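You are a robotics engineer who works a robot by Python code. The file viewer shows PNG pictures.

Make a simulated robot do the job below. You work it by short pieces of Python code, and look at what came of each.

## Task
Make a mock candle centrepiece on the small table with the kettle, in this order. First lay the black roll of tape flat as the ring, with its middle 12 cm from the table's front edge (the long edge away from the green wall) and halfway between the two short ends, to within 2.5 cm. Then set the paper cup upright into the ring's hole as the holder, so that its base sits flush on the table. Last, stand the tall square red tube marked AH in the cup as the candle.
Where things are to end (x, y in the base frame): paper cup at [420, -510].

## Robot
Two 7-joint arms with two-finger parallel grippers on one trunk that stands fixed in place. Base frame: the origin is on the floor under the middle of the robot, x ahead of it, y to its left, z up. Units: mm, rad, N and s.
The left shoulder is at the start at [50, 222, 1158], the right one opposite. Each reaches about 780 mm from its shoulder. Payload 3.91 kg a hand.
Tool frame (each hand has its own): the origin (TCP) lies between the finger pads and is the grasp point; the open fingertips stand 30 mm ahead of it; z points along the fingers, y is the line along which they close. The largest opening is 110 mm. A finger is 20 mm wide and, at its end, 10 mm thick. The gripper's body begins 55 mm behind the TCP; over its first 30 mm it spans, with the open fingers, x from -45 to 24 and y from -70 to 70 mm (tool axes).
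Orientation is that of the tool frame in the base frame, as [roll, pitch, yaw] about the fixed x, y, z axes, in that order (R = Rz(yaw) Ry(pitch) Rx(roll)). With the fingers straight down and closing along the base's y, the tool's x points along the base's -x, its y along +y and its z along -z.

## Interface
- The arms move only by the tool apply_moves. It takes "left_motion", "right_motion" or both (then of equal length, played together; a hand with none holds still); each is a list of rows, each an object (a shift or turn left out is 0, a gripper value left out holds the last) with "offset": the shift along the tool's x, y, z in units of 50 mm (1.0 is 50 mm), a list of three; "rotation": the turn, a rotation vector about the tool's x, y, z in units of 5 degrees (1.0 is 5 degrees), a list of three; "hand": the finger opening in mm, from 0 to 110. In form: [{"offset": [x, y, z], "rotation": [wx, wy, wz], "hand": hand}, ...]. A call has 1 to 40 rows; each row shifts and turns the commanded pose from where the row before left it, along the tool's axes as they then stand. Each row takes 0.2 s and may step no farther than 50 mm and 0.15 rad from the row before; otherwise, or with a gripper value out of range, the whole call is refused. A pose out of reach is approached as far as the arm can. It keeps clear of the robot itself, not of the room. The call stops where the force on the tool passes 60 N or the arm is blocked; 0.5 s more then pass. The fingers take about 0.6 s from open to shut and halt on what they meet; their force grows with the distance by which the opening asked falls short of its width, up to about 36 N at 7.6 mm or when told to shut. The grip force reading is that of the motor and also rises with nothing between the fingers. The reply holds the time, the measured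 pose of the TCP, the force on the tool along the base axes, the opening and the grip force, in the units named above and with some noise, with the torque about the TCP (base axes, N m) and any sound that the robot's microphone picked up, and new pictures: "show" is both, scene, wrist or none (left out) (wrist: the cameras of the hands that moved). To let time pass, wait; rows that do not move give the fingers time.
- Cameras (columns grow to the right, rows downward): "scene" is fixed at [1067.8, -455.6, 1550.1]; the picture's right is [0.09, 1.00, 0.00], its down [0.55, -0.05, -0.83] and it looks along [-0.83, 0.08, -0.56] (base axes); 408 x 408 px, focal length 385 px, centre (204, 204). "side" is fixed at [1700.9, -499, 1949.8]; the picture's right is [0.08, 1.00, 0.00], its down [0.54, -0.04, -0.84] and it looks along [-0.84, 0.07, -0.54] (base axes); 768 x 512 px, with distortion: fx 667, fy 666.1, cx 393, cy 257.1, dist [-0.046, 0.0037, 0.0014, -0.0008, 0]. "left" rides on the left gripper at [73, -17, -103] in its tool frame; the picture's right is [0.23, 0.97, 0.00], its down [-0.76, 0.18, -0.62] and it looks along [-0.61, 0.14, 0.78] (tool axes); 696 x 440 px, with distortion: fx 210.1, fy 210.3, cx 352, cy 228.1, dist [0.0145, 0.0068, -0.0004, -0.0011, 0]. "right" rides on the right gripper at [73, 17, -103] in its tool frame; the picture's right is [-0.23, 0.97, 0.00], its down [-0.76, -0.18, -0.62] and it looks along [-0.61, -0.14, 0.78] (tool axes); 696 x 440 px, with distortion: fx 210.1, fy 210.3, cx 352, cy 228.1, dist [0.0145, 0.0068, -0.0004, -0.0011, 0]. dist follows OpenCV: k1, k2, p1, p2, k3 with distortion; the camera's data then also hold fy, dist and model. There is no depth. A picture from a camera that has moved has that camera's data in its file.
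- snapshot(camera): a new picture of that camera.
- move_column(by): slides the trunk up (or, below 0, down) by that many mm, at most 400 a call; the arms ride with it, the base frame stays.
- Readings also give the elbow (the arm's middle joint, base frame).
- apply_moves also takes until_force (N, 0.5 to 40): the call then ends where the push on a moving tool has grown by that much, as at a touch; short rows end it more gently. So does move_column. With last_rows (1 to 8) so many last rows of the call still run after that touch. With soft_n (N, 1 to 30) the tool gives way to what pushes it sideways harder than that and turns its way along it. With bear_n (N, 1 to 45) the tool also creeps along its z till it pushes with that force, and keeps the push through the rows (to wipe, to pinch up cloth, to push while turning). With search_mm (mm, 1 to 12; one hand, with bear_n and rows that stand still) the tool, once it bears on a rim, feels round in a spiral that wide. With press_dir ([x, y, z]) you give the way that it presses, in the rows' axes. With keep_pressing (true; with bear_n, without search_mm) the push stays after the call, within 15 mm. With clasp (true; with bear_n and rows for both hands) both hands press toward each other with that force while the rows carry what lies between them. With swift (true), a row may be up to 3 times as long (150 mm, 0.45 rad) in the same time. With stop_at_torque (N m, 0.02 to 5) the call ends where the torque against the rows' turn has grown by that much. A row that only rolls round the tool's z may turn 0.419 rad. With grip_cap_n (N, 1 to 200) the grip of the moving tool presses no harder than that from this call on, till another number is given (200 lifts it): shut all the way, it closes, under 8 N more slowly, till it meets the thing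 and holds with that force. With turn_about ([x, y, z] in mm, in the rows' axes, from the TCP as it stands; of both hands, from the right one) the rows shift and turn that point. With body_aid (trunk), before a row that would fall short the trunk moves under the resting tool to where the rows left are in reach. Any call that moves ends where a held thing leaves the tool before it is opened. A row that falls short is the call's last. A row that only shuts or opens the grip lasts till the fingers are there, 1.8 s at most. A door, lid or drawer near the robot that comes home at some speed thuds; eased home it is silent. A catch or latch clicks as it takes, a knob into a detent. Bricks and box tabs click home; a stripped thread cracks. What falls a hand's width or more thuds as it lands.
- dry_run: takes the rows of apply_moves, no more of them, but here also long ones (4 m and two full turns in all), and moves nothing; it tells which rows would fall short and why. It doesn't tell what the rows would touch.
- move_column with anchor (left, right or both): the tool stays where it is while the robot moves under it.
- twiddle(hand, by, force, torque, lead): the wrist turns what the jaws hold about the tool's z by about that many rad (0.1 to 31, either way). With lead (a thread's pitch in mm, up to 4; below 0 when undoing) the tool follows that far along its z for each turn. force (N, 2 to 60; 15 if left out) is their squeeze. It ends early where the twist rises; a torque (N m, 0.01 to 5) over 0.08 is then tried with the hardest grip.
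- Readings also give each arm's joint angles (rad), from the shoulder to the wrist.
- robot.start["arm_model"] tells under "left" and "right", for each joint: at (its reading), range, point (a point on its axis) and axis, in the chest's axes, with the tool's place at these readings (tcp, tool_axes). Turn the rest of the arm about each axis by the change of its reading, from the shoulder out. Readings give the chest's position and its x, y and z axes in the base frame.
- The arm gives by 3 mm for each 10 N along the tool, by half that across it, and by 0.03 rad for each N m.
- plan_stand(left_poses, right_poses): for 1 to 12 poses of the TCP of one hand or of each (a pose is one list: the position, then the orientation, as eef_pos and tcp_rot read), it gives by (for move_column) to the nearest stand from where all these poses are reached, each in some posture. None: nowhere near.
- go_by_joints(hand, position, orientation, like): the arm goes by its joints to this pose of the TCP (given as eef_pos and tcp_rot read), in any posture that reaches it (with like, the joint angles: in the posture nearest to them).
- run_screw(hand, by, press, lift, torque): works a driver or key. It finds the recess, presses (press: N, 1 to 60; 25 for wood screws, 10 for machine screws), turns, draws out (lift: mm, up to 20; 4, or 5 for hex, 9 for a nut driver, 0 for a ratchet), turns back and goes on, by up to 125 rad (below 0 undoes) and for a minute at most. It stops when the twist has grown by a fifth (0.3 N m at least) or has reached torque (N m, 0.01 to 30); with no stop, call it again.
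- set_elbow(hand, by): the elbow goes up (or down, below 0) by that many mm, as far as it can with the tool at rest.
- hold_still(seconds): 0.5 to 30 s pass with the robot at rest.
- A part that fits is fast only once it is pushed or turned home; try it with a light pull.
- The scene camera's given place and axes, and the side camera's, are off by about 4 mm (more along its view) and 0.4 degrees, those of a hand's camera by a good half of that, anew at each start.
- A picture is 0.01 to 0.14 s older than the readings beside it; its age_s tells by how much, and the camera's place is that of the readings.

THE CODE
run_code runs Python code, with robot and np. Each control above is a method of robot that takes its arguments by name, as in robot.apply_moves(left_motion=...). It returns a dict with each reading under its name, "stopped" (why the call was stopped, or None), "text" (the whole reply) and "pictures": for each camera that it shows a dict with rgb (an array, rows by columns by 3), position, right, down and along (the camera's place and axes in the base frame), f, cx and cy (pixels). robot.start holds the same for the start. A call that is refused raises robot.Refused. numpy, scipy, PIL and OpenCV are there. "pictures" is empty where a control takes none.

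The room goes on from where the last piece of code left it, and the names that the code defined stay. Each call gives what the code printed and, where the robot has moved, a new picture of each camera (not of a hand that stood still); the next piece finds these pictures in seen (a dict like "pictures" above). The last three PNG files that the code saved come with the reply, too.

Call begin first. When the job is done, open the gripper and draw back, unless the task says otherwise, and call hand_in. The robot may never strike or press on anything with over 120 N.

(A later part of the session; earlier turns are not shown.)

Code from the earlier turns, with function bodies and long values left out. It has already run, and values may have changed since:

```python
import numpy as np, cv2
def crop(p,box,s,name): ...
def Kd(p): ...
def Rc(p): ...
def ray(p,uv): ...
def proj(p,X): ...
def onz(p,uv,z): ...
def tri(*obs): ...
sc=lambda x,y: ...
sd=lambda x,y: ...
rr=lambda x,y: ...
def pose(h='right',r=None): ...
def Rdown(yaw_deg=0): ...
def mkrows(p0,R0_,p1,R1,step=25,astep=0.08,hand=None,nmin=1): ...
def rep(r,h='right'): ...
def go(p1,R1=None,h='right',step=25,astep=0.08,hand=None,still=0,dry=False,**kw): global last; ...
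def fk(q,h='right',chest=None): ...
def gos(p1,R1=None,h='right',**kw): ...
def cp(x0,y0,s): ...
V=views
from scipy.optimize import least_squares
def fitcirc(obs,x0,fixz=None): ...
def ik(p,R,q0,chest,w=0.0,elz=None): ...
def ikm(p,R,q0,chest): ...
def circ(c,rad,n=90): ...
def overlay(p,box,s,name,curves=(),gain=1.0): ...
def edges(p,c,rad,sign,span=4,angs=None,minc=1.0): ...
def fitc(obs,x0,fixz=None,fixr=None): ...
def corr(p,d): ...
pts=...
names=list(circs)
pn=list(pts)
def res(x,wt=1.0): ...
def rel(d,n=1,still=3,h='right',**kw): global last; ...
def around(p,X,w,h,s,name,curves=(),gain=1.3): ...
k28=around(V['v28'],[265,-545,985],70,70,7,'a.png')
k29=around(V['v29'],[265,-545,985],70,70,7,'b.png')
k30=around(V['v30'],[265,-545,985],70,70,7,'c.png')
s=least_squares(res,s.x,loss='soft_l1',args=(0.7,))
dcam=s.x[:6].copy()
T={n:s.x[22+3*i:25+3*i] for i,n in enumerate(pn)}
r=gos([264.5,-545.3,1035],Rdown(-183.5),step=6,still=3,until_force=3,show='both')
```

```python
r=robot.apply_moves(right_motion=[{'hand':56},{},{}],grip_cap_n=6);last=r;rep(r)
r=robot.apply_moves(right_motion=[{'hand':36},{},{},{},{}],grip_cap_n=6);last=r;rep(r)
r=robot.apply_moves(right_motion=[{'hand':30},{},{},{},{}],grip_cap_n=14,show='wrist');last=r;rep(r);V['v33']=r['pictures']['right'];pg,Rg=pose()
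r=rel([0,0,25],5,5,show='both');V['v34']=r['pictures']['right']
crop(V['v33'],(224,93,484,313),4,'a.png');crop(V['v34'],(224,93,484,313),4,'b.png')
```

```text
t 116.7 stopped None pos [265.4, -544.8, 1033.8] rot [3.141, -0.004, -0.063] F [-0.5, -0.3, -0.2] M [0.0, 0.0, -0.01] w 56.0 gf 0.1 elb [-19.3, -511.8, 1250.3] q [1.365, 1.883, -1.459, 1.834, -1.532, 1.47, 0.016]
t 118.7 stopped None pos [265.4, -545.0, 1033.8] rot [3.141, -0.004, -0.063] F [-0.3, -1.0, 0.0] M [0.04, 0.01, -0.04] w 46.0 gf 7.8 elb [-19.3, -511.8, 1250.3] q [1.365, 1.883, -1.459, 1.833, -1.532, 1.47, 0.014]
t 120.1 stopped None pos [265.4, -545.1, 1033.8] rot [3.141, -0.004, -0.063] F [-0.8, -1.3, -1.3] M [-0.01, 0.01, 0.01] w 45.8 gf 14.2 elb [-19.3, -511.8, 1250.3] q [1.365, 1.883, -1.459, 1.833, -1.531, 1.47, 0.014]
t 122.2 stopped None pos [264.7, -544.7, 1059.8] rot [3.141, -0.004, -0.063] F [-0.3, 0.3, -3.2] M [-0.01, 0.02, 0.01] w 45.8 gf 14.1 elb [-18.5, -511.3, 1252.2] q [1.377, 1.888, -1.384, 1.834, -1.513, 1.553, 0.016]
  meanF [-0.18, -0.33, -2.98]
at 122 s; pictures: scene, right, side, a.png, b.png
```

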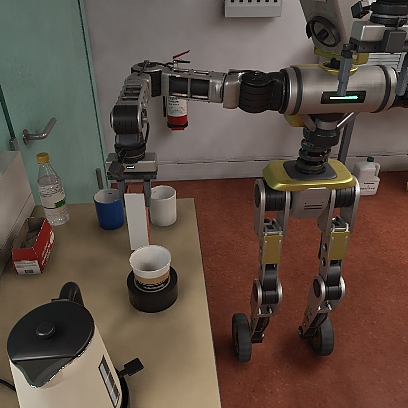

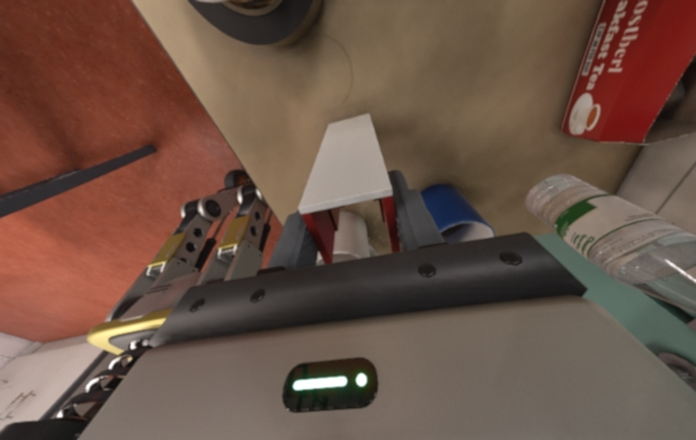

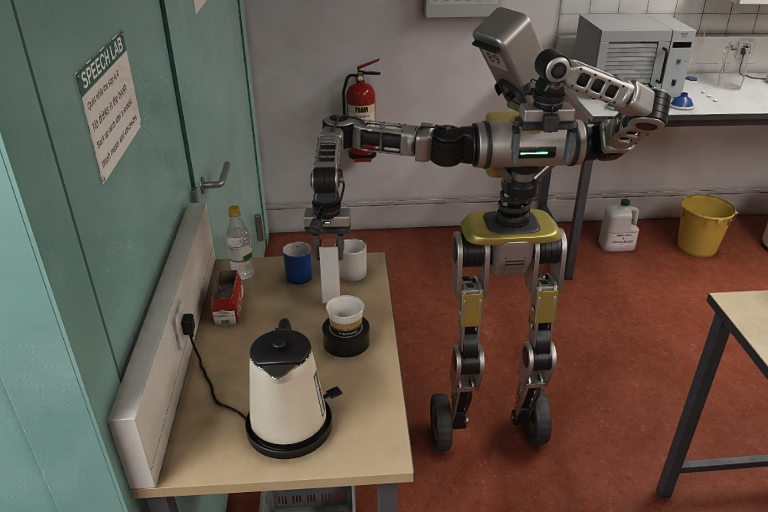

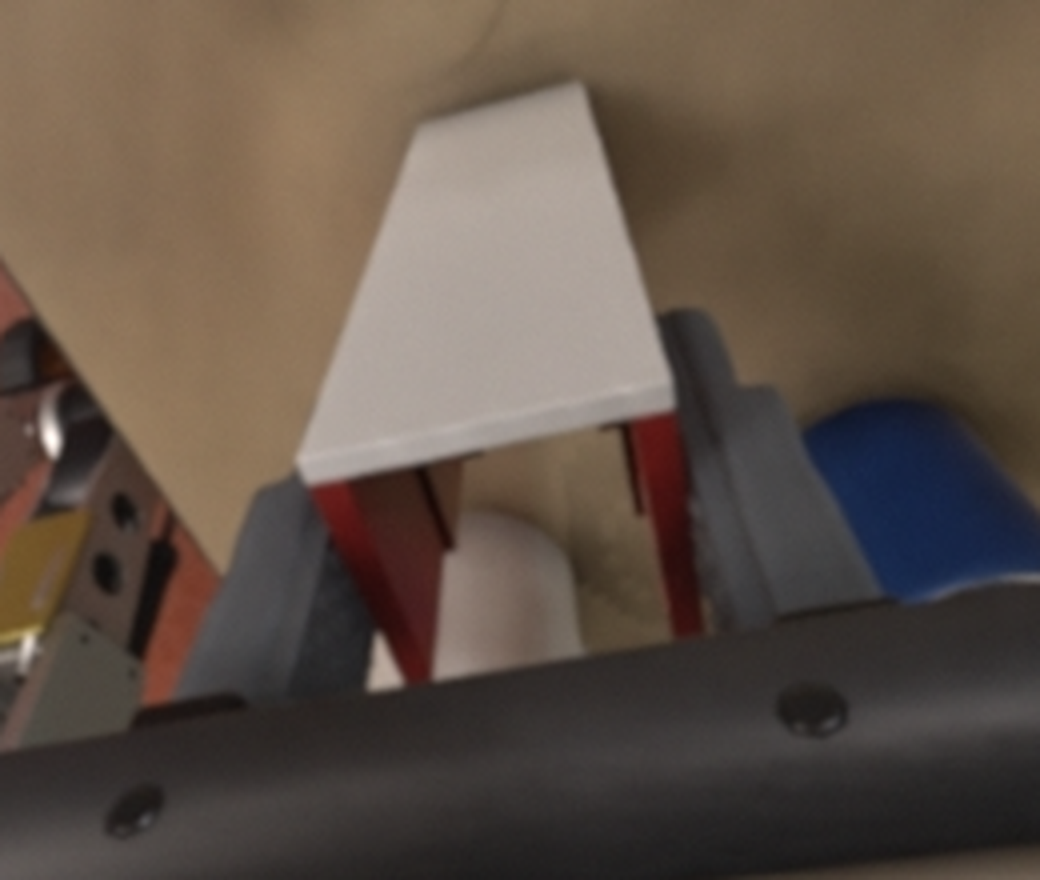

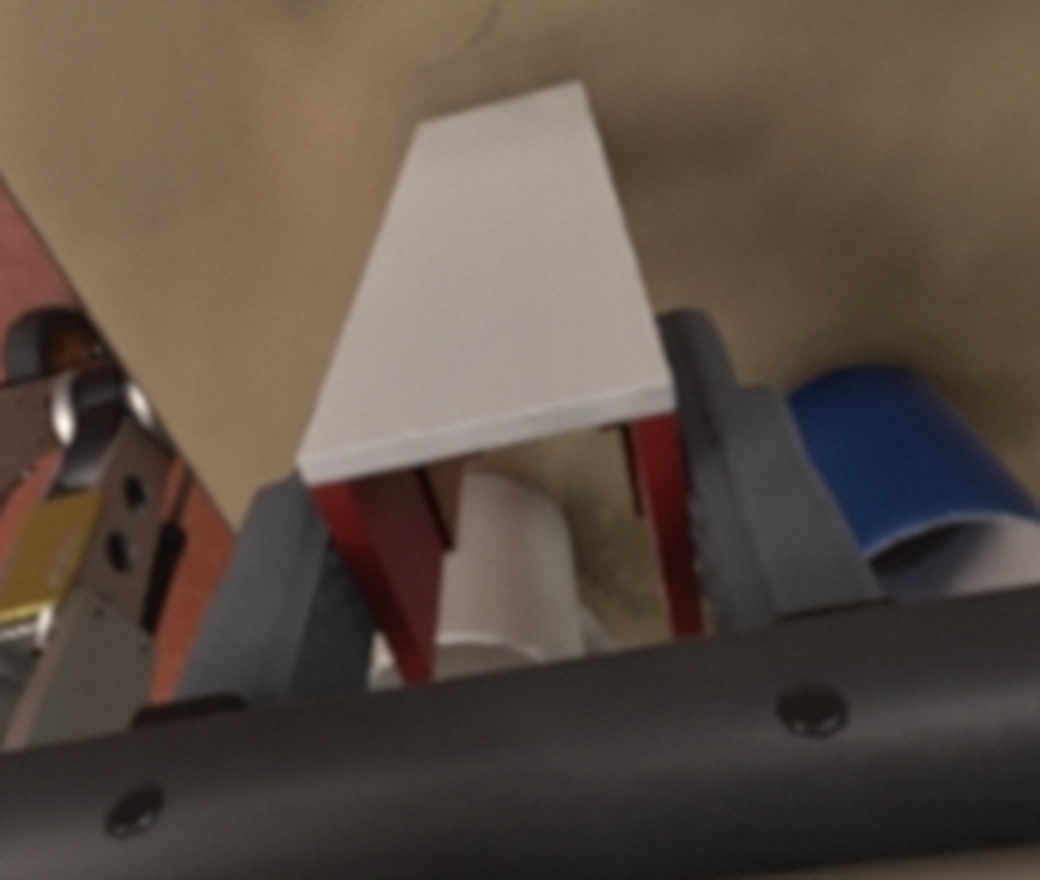

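```python
r=gos([285,-540,1125],Rdown(-183.5),step=10,still=1)
r=gos([320,-533,1168],Rdown(-183.5),step=10,still=2)
assert last['right_eef_pos'][2]>1162
r=gos([421,-511,1168],Rdown(-183.5),step=10,still=4,show='both');V['v35']=r['pictures']['right']
Cv=corr(V['v35'],dcam)
e=edges(Cv,[420,-511,991.2],45,-1,span=3,angs=np.r_[-110:110:5]);print(fitc([(Cv,e)],[420,-511,991.2,45],fixz=991.2))
overlay(Cv,(250,40,460,240),5,'a.png',[circ([420,-511,991.2],45),circ([420,-511,928.5],57)],1.3);crop(r['pictures']['scene'],(80,150,220,330),6,'b.png')
```

```text
t 124.0 stopped None pos [285.2, -541.5, 1125.5] rot [3.141, -0.001, -0.062] F [-1.0, 0.3, -3.5] M [-0.01, -0.02, -0.03] w 45.8 gf 14.1 elb [5.9, -515.8, 1246.7] q [1.461, 1.785, -1.218, 1.761, -1.499, 1.805, 0.049]
t 125.7 stopped None pos [321.4, -531.3, 1167.0] rot [3.141, -0.003, -0.062] F [0.6, 0.1, -3.9] M [0.01, -0.01, 0.01] w 45.8 gf 13.6 elb [53.0, -521.8, 1242.6] q [1.499, 1.616, -1.094, 1.644, -1.536, 1.972, 0.099]
t 128.8 stopped None pos [419.1, -511.5, 1167.5] rot [-3.14, 0.007, -0.064] F [-0.4, -0.3, -2.7] M [-0.01, 0.0, 0.04] w 45.8 gf 14.1 elb [155.3, -500.1, 1240.7] q [1.525, 1.262, -1.075, 1.328, -1.7, 2.011, 0.098]
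(array([ 418.8, -509. ,  991.2,   45.2]), np.float64(0.21), 45)
at 129 s; pictures: scene, right, side, a.png, b.png
```

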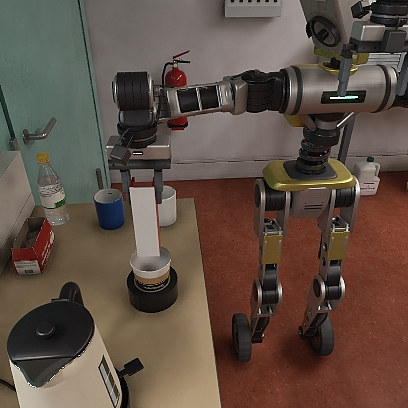

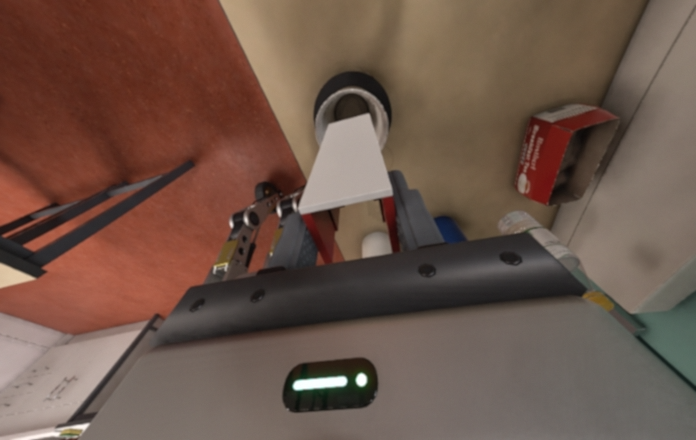

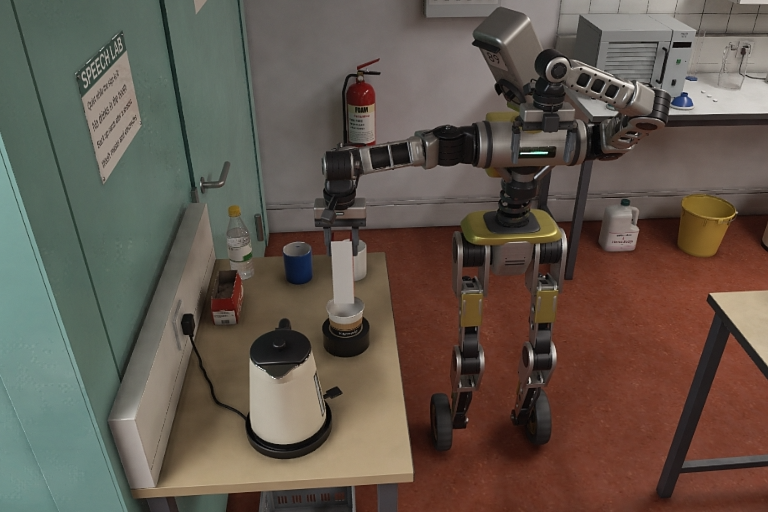

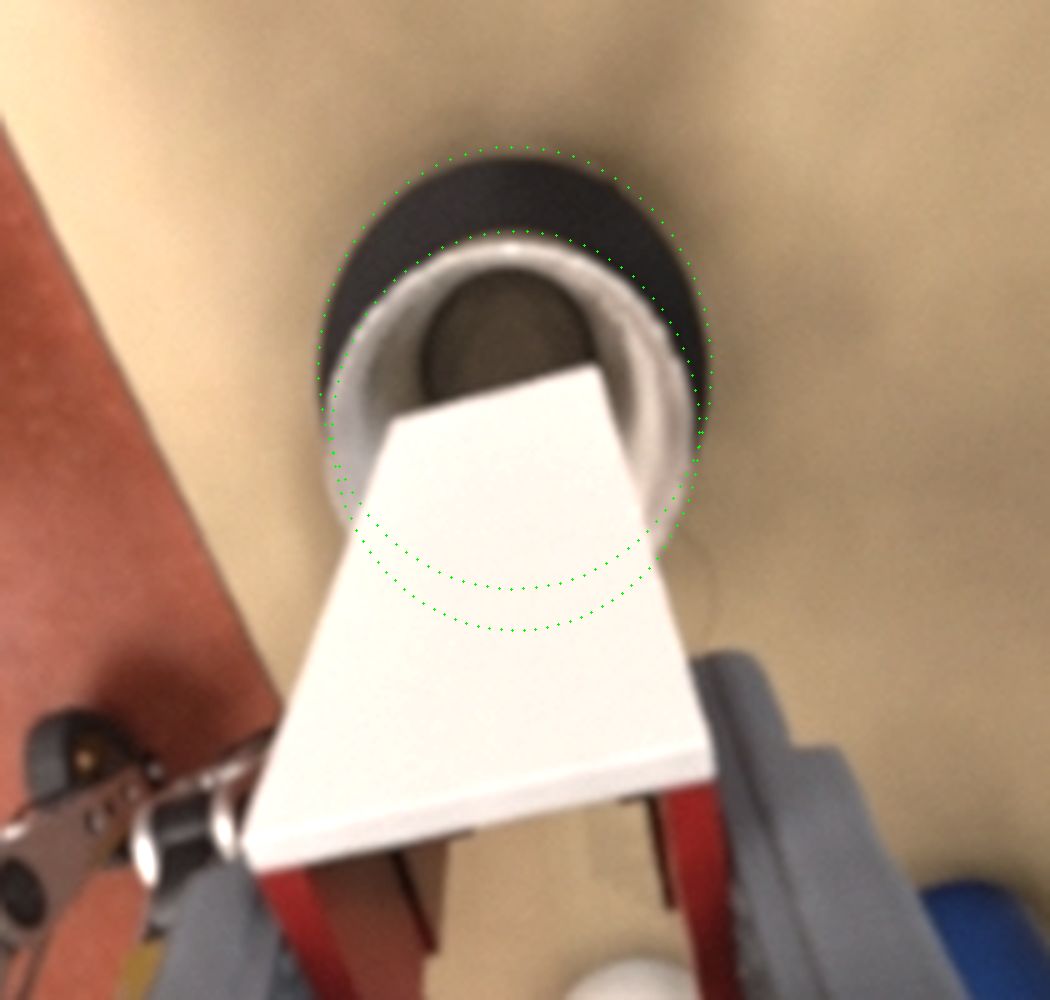

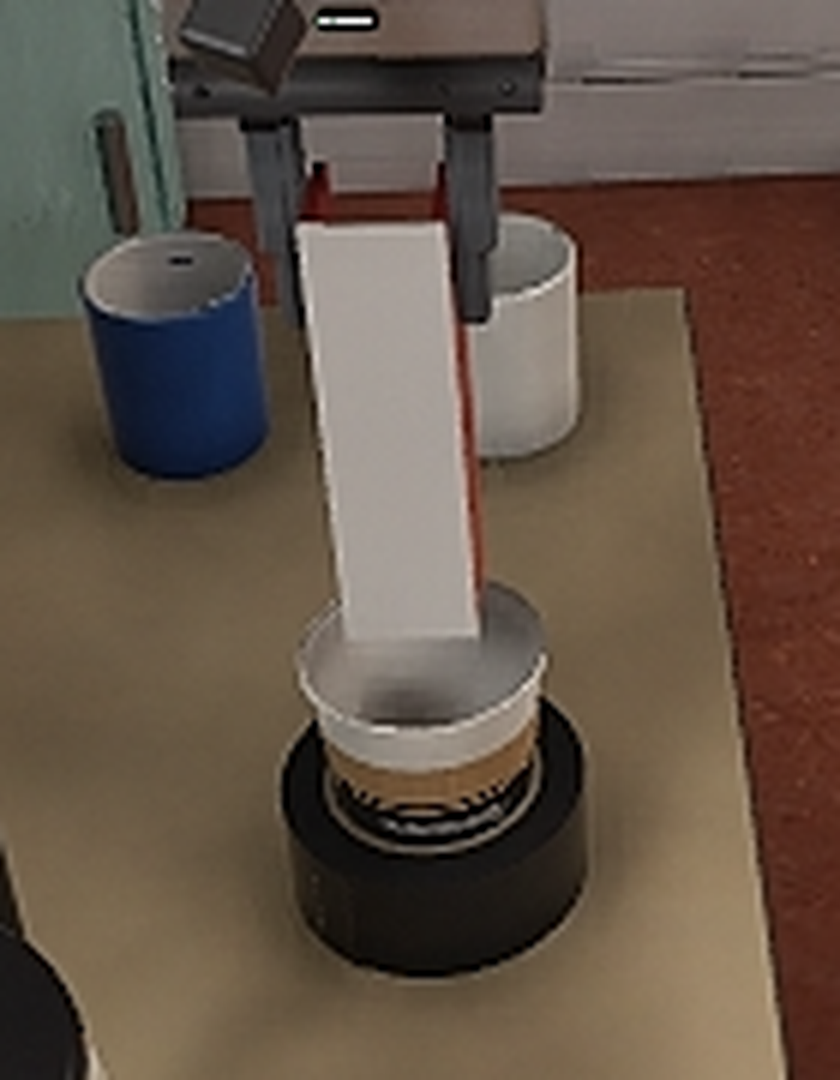

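```python
kk=cp(250,40,5);uB,uC=kk(395,419),kk(598,364)
def foot(Cv):
    p_,R_=pose();zf=p_[2]-153.3
    b,c=onz(Cv,uB,zf),onz(Cv,uC,zf);m=(b+c)/2-23*R_[:,0]
    return m,np.linalg.norm(b-c)
def cupfit(Cv):
    c=[420,-510.5,991.2,45]
    for i in range(2):
        e=edges(Cv,c[:3],45,-1,span=3,angs=np.r_[-75:75:4]);c=list(fitc([(Cv,e)],c,fixz=991.2,fixr=44.8)[0]);c[2]=991.2
    t=[420,-510.5,928.5,57]
    e=edges(Cv,t[:3],57,1,span=4,angs=np.r_[-60:60:4]);t=fitc([(Cv,e)],t,fixz=928.5,fixr=56.8)
    return np.array(c),t
print(foot(Cv),cupfit(Cv))
r=gos([420.5,-510.5,1150],Rdown(-183.5),step=5,still=2)
r=rel([0,0,-40],10,4,until_force=2.5,show='both');V['v36']=r['pictures']['right']
Cv=corr(V['v36'],dcam);print(foot(Cv),cupfit(Cv))
crop(Cv,(250,40,460,240),5,'a.png');crop(r['pictures']['scene'],(80,150,220,330),6,'b.png')
```

```text
(array([ 415.92, -510.32, 1014.36]), np.float64(45.75991828477194)) (array([ 419.3, -509.2,  991.2,   45. ]), (array([ 418.7, -510. ,  928.5,   57. ]), np.float64(0.08), 34))
t 130.1 stopped None pos [421.7, -511.5, 1149.6] rot [-3.141, 0.003, -0.056] F [0.3, 0.1, -3.8] M [0.02, -0.01, -0.01] w 45.8 gf 13.8 elb [153.2, -498.5, 1232.4] q [1.48, 1.279, -1.084, 1.349, -1.689, 1.955, 0.098]
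t 133.1 stopped None pos [420.9, -511.0, 1108.4] rot [-3.141, 0.003, -0.056] F [0.1, 0.0, -3.0] M [-0.02, 0.0, -0.03] w 45.8 gf 13.8 elb [141.9, -506.3, 1225.1] q [1.381, 1.316, -1.108, 1.393, -1.669, 1.838, 0.11]
  meanF [-0.25, 0.36, -3.57]
(array([ 419.12, -510.16,  955.17]), np.float64(45.78424306686458)) (array([ 419.4, -509.2,  991.2,   45. ]), (array([ 418.9, -510.2,  928.5,   57. ]), np.float64(0.05), 34))
at 133 s; pictures: scene, right, side, a.png, b.png
```

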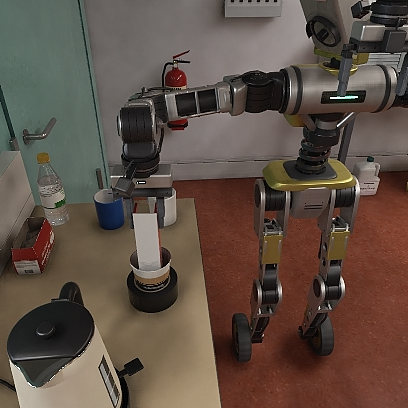

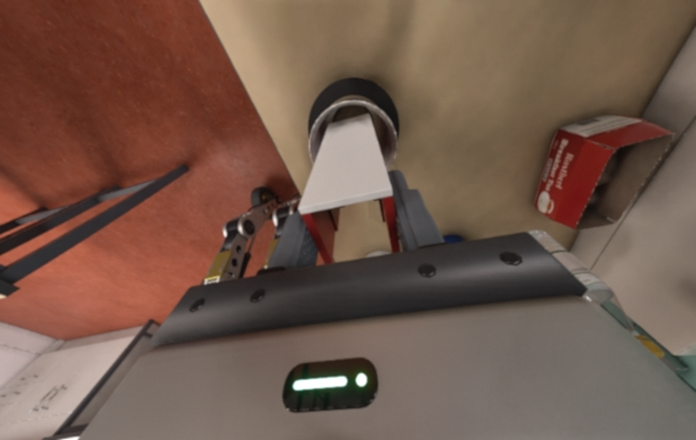

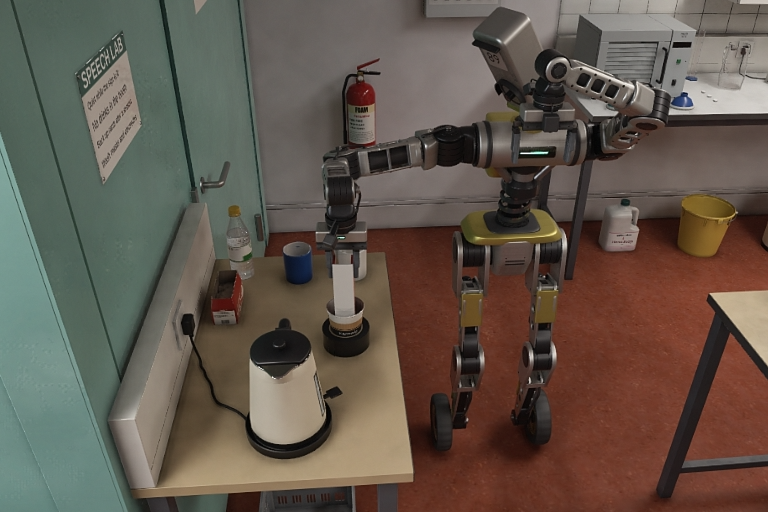

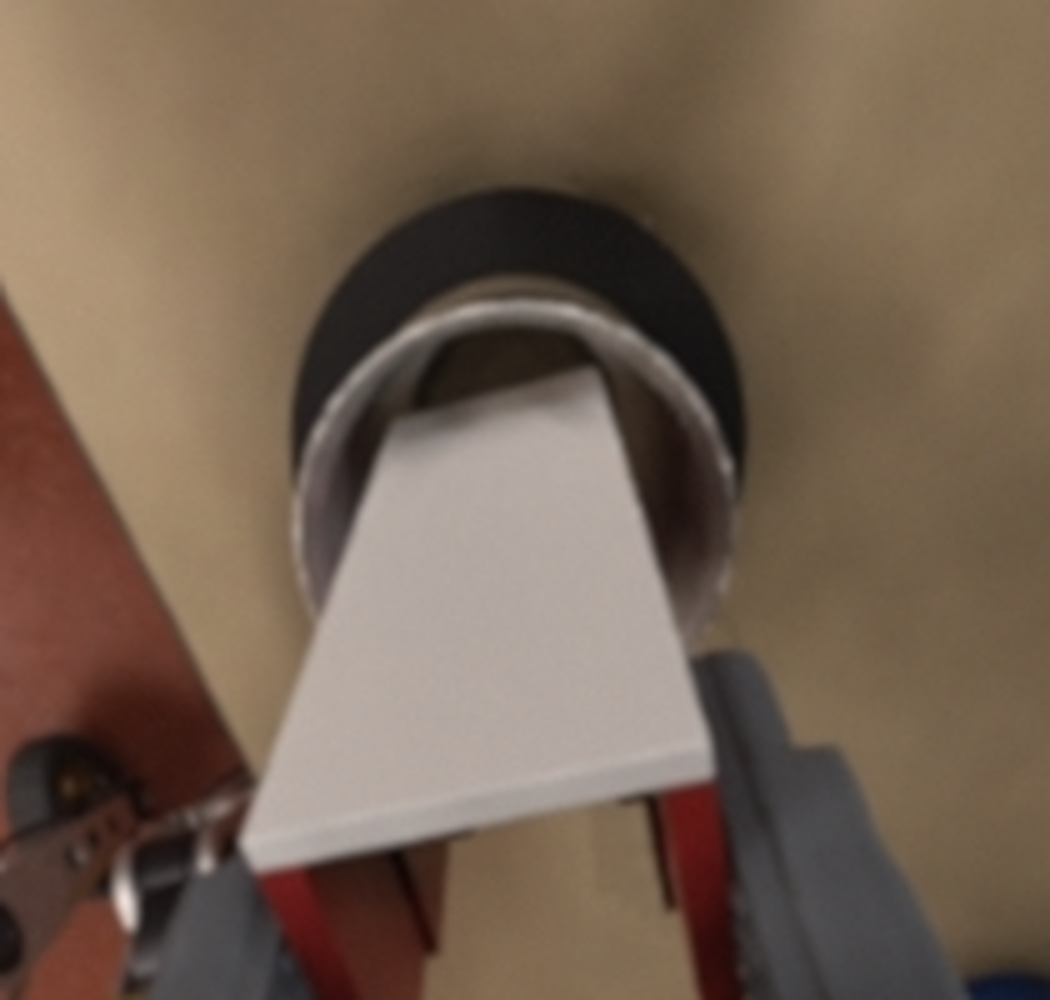

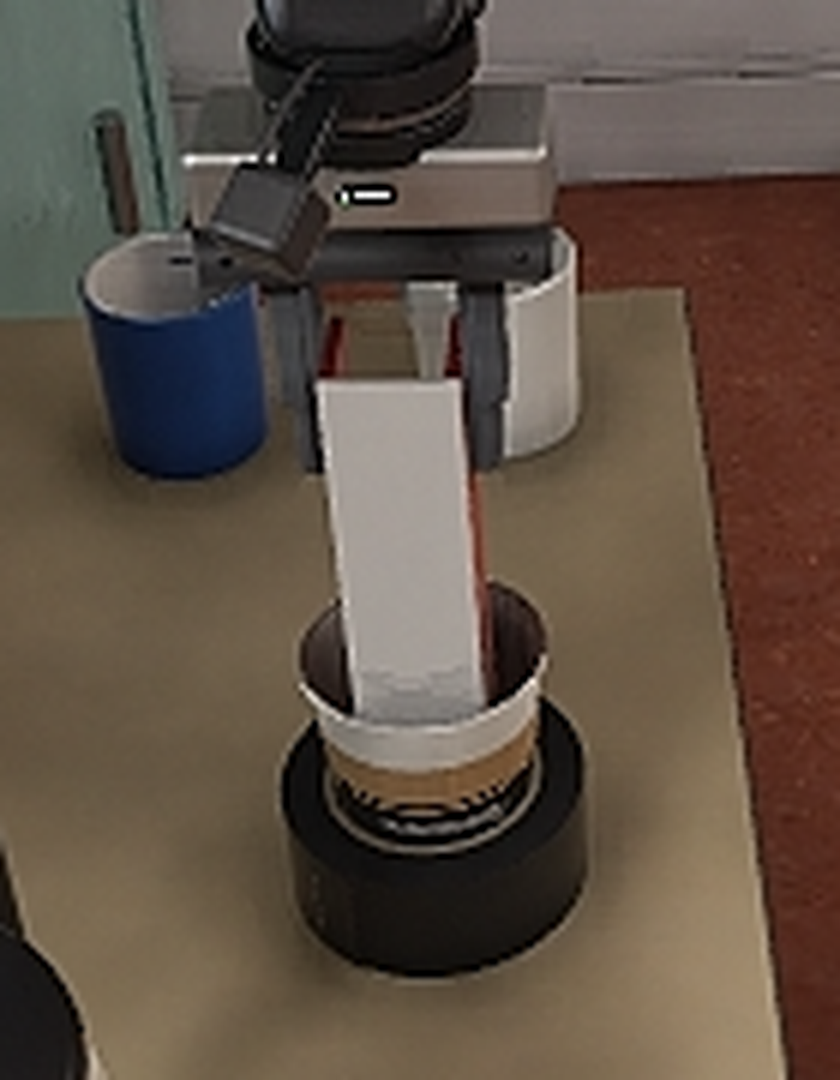

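```python
r=rel([0.3,0.7,-18],6,4)
for i in range(18):
    r=rel([0,0,-3],3,5)
    if r['right_mean force'][2]>-1.8: break
r=robot.apply_moves(right_motion=[{},{},{},{}],show='both');last=r;rep(r);print(r['right_mean force']);V['v37']=r['pictures']['right']
Cv=corr(V['v37'],dcam);print(foot(Cv),cupfit(Cv))
crop(Cv,(250,40,460,240),5,'a.png');crop(r['pictures']['scene'],(80,150,220,330),6,'b.png')
```

```text
t 135.2 stopped None pos [421.7, -509.7, 1092.0] rot [-3.141, 0.003, -0.056] F [-0.1, 0.2, -2.7] M [0.0, 0.0, -0.02] w 45.8 gf 13.7 elb [142.8, -507.5, 1224.4] q [1.342, 1.323, -1.121, 1.405, -1.663, 1.789, 0.117]
  meanF [-0.03, 0.11, -3.16]
t 136.9 stopped None pos [422.1, -509.6, 1088.7] rot [-3.141, 0.003, -0.056] F [0.3, -0.3, -2.8] M [0.03, 0.03, 0.0] w 45.8 gf 14.1 elb [140.0, -506.2, 1224.3] q [1.337, 1.323, -1.122, 1.403, -1.665, 1.782, 0.115]
  meanF [-0.24, -0.02, -3.47]
t 138.6 stopped None pos [422.8, -510.0, 1084.9] rot [-3.141, 0.003, -0.056] F [-0.3, 0.6, -3.2] M [-0.02, -0.01, 0.02] w 45.8 gf 13.9 elb [140.3, -507.6, 1220.4] q [1.326, 1.325, -1.124, 1.405, -1.663, 1.77, 0.115]
  meanF [-0.25, -0.25, -3.12]
t 140.3 stopped None pos [422.0, -510.1, 1083.2] rot [-3.141, 0.003, -0.056] F [-0.1, -0.3, -3.2] M [-0.01, 0.0, -0.01] w 45.8 gf 14.1 elb [139.2, -506.2, 1220.9] q [1.321, 1.326, -1.127, 1.407, -1.663, 1.761, 0.115]
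  meanF [0.19, -0.07, -3.22]
t 142.0 stopped None pos [422.0, -509.0, 1080.5] rot [3.139, 0.003, -0.058] F [-0.1, -0.9, -1.7] M [-0.12, 0.03, 0.0] w 45.8 gf 13.8 elb [138.7, -509.5, 1217.5] q [1.316, 1.326, -1.129, 1.41, -1.667, 1.756, 0.119]
  meanF [-0.25, -0.61, -1.65]
t 142.9 stopped None pos [422.0, -509.0, 1080.4] rot [3.139, 0.003, -0.058] F [-0.7, -1.1, -0.8] M [-0.11, 0.07, 0.0] w 45.8 gf 14.0 elb [138.7, -509.5, 1217.5] q [1.316, 1.326, -1.129, 1.41, -1.665, 1.756, 0.119]
[-0.16, -0.96, -2.14]
(array([ 421.01, -509.02,  927.17]), np.float64(45.67097234722691)) (array([ 421. , -508.5,  991.2,   45. ]), (array([ 419.6, -509.7,  928.5,   57. ]), np.float64(0.08), 34))
at 143 s; pictures: scene, right, side, a.png, b.png
```

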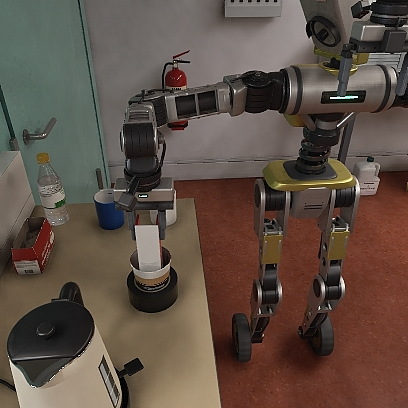

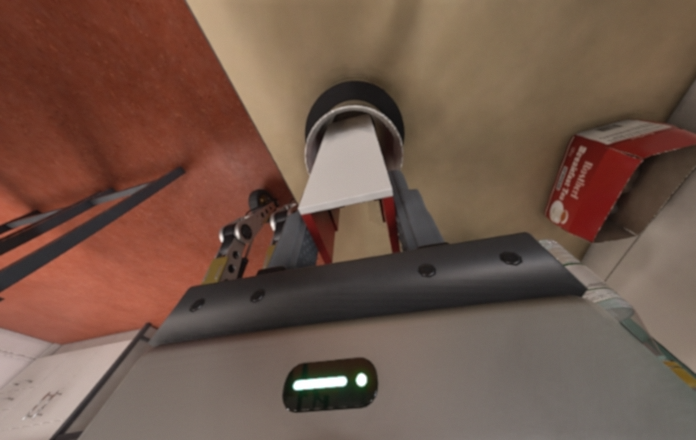

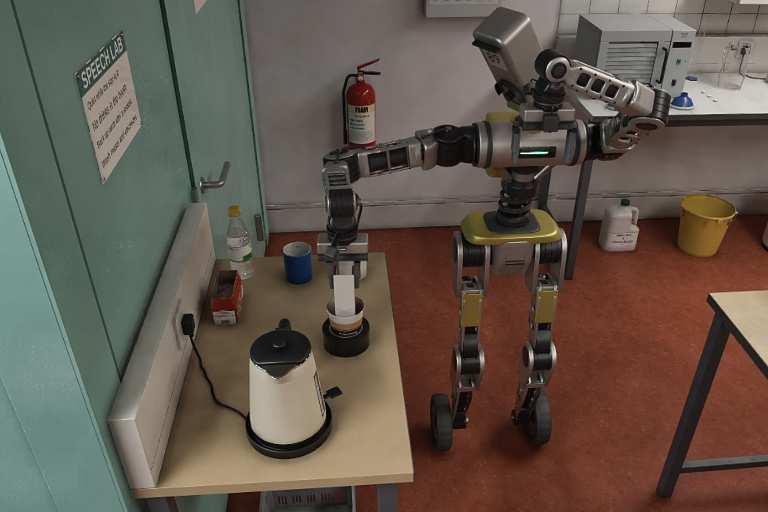

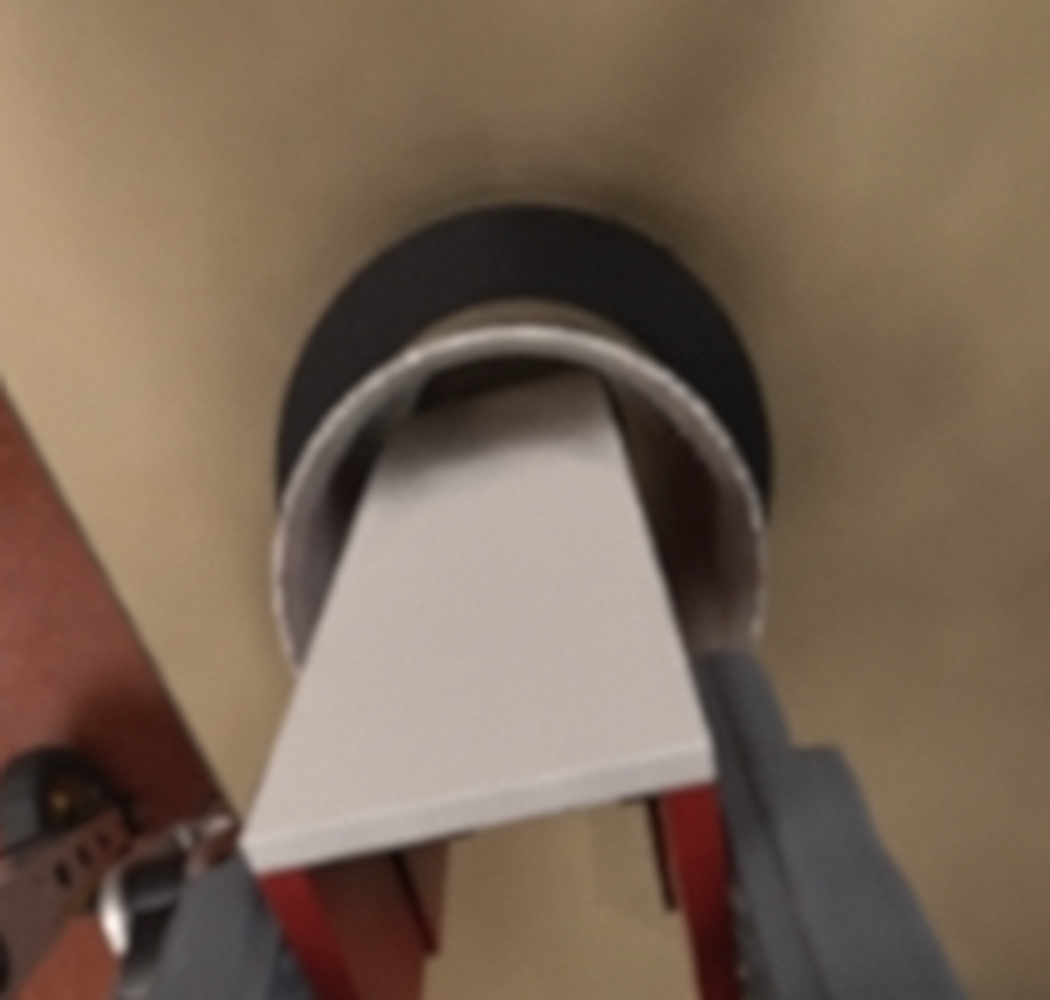

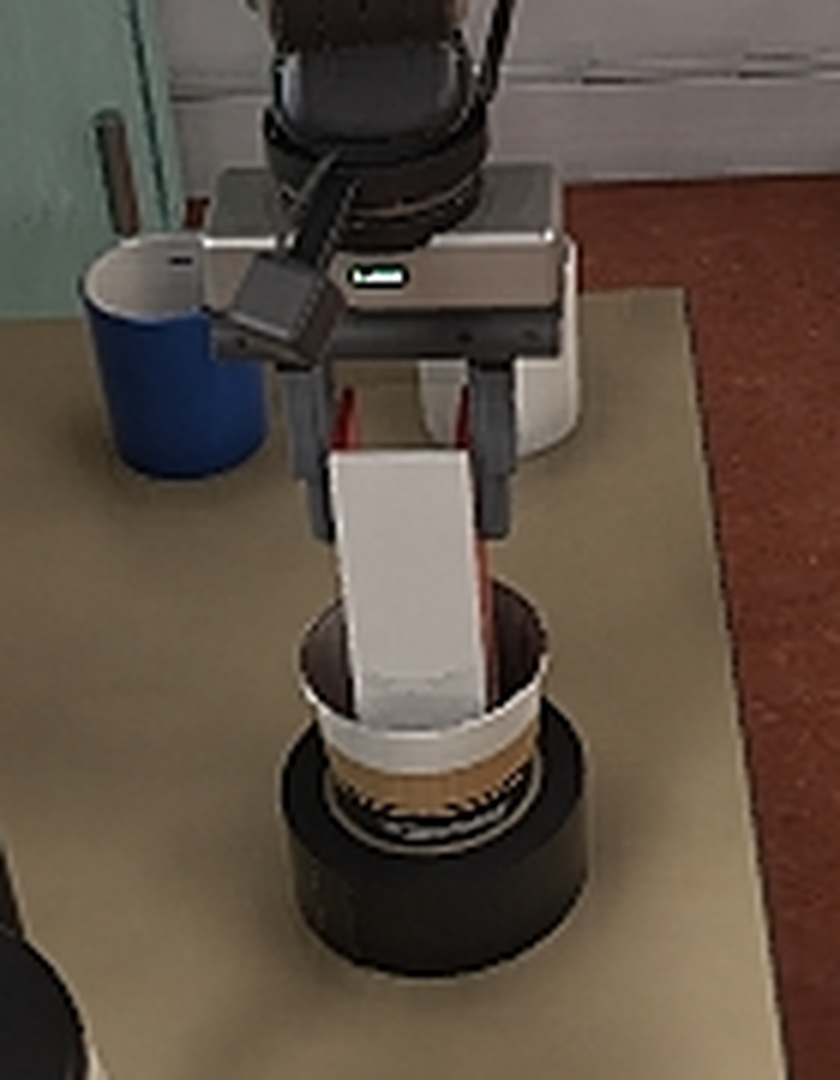

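```python
r=rel([-0.8,-1.3,0],2,6)
for i in range(14):
    F=np.array(r['right_mean force']);lat=np.clip((F[:2]-np.array([-0.1,0]))*0.9,-0.8,0.8)
    lat[np.abs(lat)<0.3]=0
    r=rel([lat[0],lat[1],-2],3,6)
    if r['right_mean force'][2]>-0.3: break
r=robot.apply_moves(right_motion=[{},{},{},{},{},{}],show='both');last=r;rep(r);print(r['right_mean force']);V['v38']=r['pictures']['right']
Cv=corr(V['v38'],dcam);print(foot(Cv),cupfit(Cv))
crop(Cv,(250,40,460,240),5,'a.png');crop(r['pictures']['scene'],(80,150,220,330),6,'b.png')
```

```text
t 144.6 stopped None pos [420.7, -510.5, 1079.3] rot [-3.141, 0.004, -0.058] F [-0.2, 0.2, -2.5] M [0.02, 0.01, -0.05] w 45.8 gf 14.4 elb [136.5, -506.7, 1217.9] q [1.312, 1.333, -1.127, 1.41, -1.662, 1.752, 0.113]
  meanF [-0.03, 0.09, -3.07]
t 146.5 stopped None pos [420.2, -510.8, 1079.6] rot [3.14, 0.003, -0.059] F [0.5, -0.8, 3.6] M [-0.09, 0.03, 0.0] w 45.8 gf 13.9 elb [136.4, -504.1, 1221.0] q [1.311, 1.332, -1.129, 1.412, -1.663, 1.751, 0.115]
  meanF [-0.04, -0.44, 2.46]
t 147.8 stopped None pos [420.2, -510.8, 1079.6] rot [3.14, 0.003, -0.059] F [0.1, -1.0, 2.6] M [-0.07, 0.0, 0.01] w 45.8 gf 13.8 elb [136.4, -504.1, 1221.0] q [1.311, 1.332, -1.127, 1.412, -1.663, 1.751, 0.115]
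[-0.21, -0.25, 2.44]
(array([ 418.82, -510.5 ,  926.37]), np.float64(45.79097728380161)) (array([ 419.1, -509.9,  991.2,   45. ]), (array([ 418.8, -510.5,  928.5,   57. ]), np.float64(0.07), 34))
at 148 s; pictures: scene, side, a.png, b.png
```

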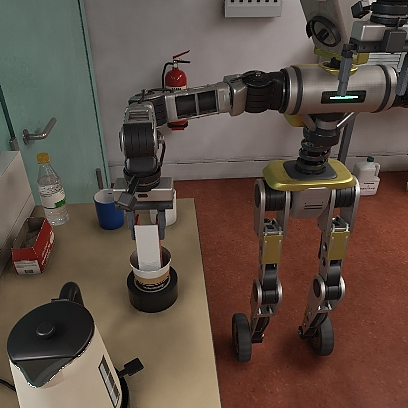

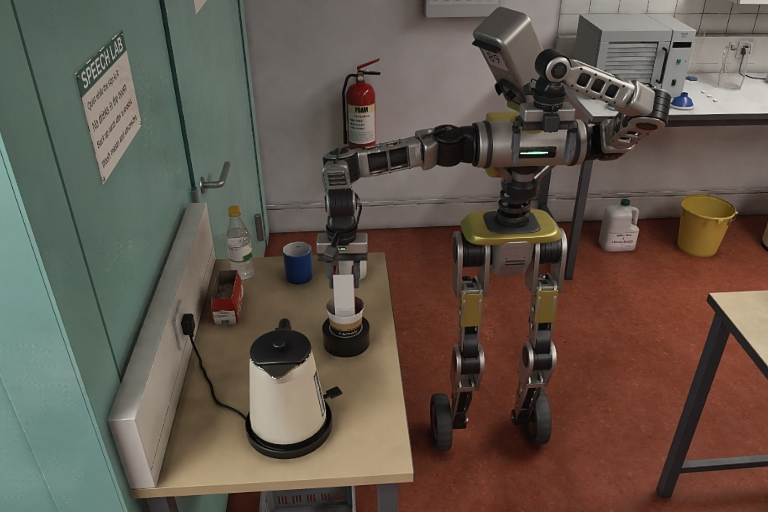

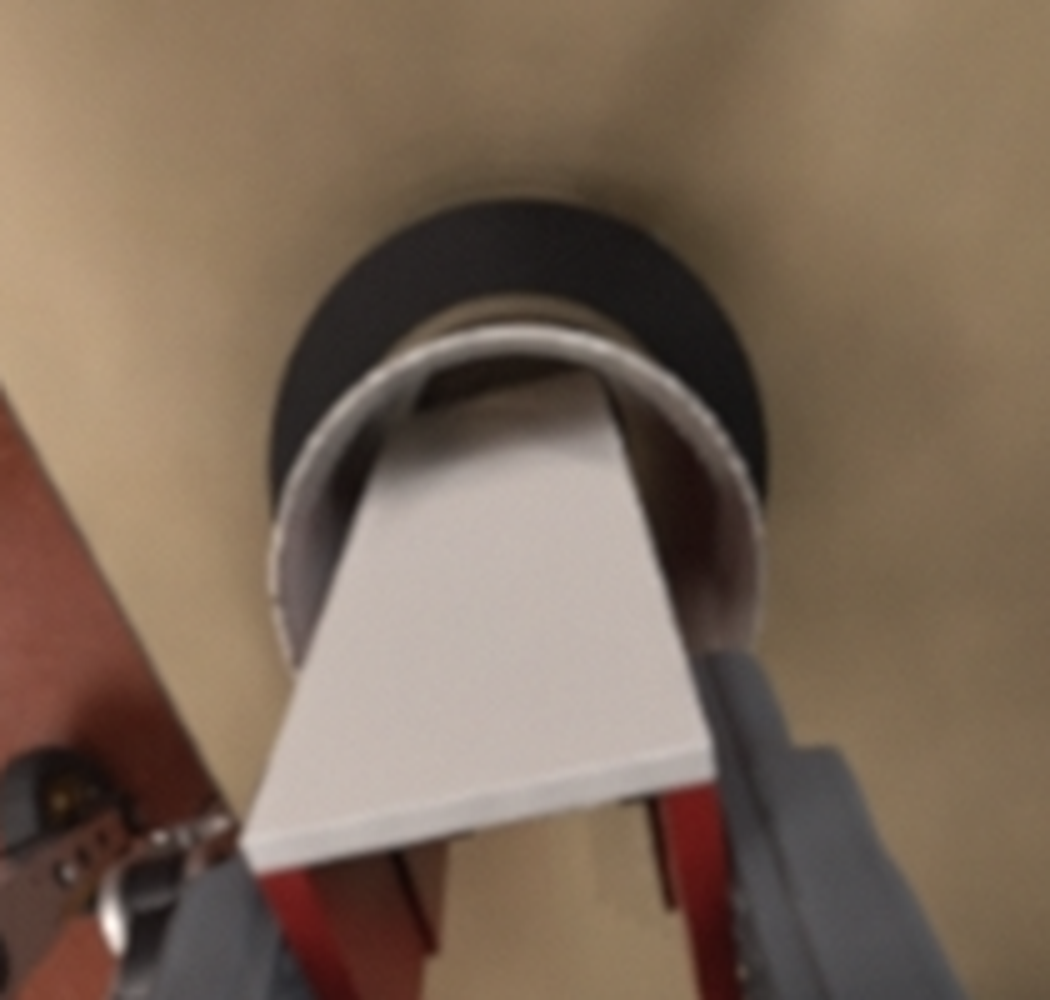

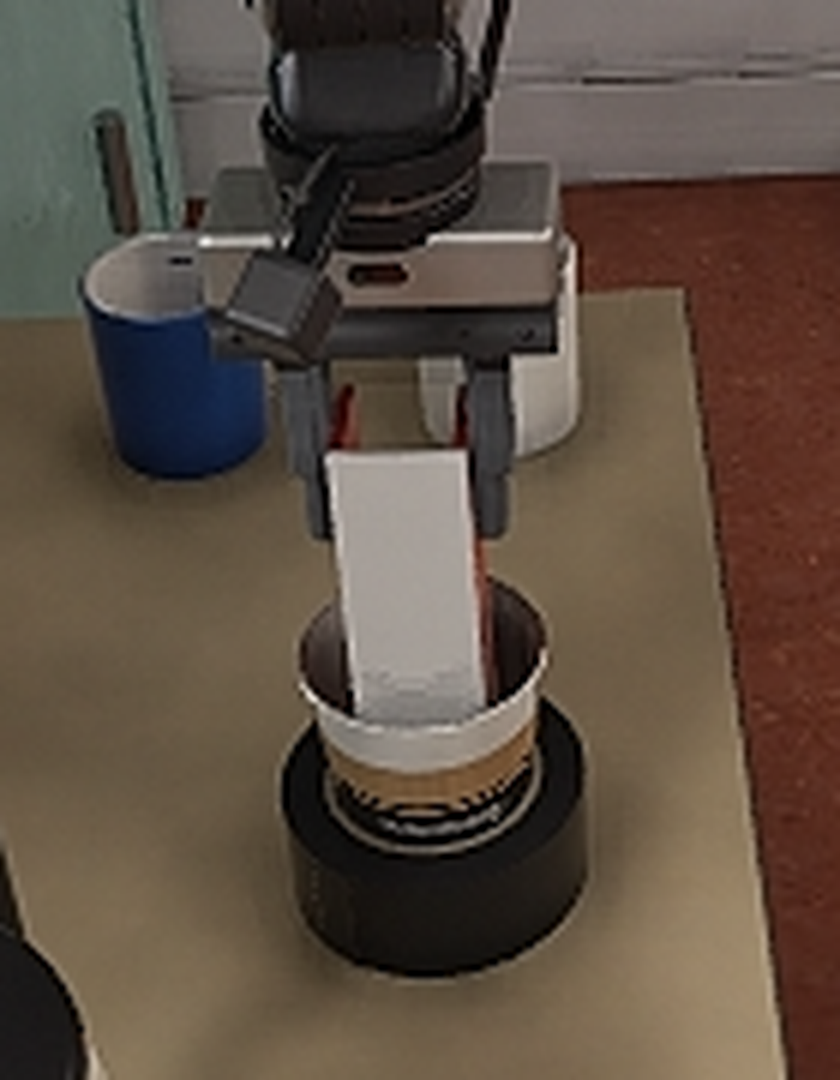

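```python
r=robot.apply_moves(right_motion=[{'hand':49},{},{},{'hand':54},{},{},{}],show='both');last=r;rep(r);V['v39']=r['pictures']['right']
r=robot.hold_still(seconds=2);last=r;rep(r);print(r['right_mean force'])
V['v40']=robot.snapshot(camera='right')['pictures']['right']
crop(V['v40'],(250,40,460,240),5,'a.png');crop(robot.snapshot(camera='scene')['pictures']['scene'],(80,150,220,330),6,'b.png')
```

```text
t 150.0 stopped None pos [420.3, -510.9, 1079.9] rot [-3.141, 0.003, -0.059] F [0.7, -0.2, -0.2] M [0.01, 0.0, 0.02] w 53.8 gf 0.0 elb [136.4, -504.1, 1221.0] q [1.312, 1.332, -1.127, 1.412, -1.663, 1.752, 0.115]
t 152.0 stopped None pos [420.3, -510.9, 1079.9] rot [-3.141, 0.003, -0.059] F [-0.4, 0.2, -0.9] M [0.0, -0.01, -0.01] w 53.8 gf 0.1 elb [136.4, -504.1, 1221.0] q [1.312, 1.332, -1.127, 1.412, -1.663, 1.752, 0.115]
[-0.18, 0.03, 0.02]
at 152 s; pictures: scene, right, side, a.png, b.png
```

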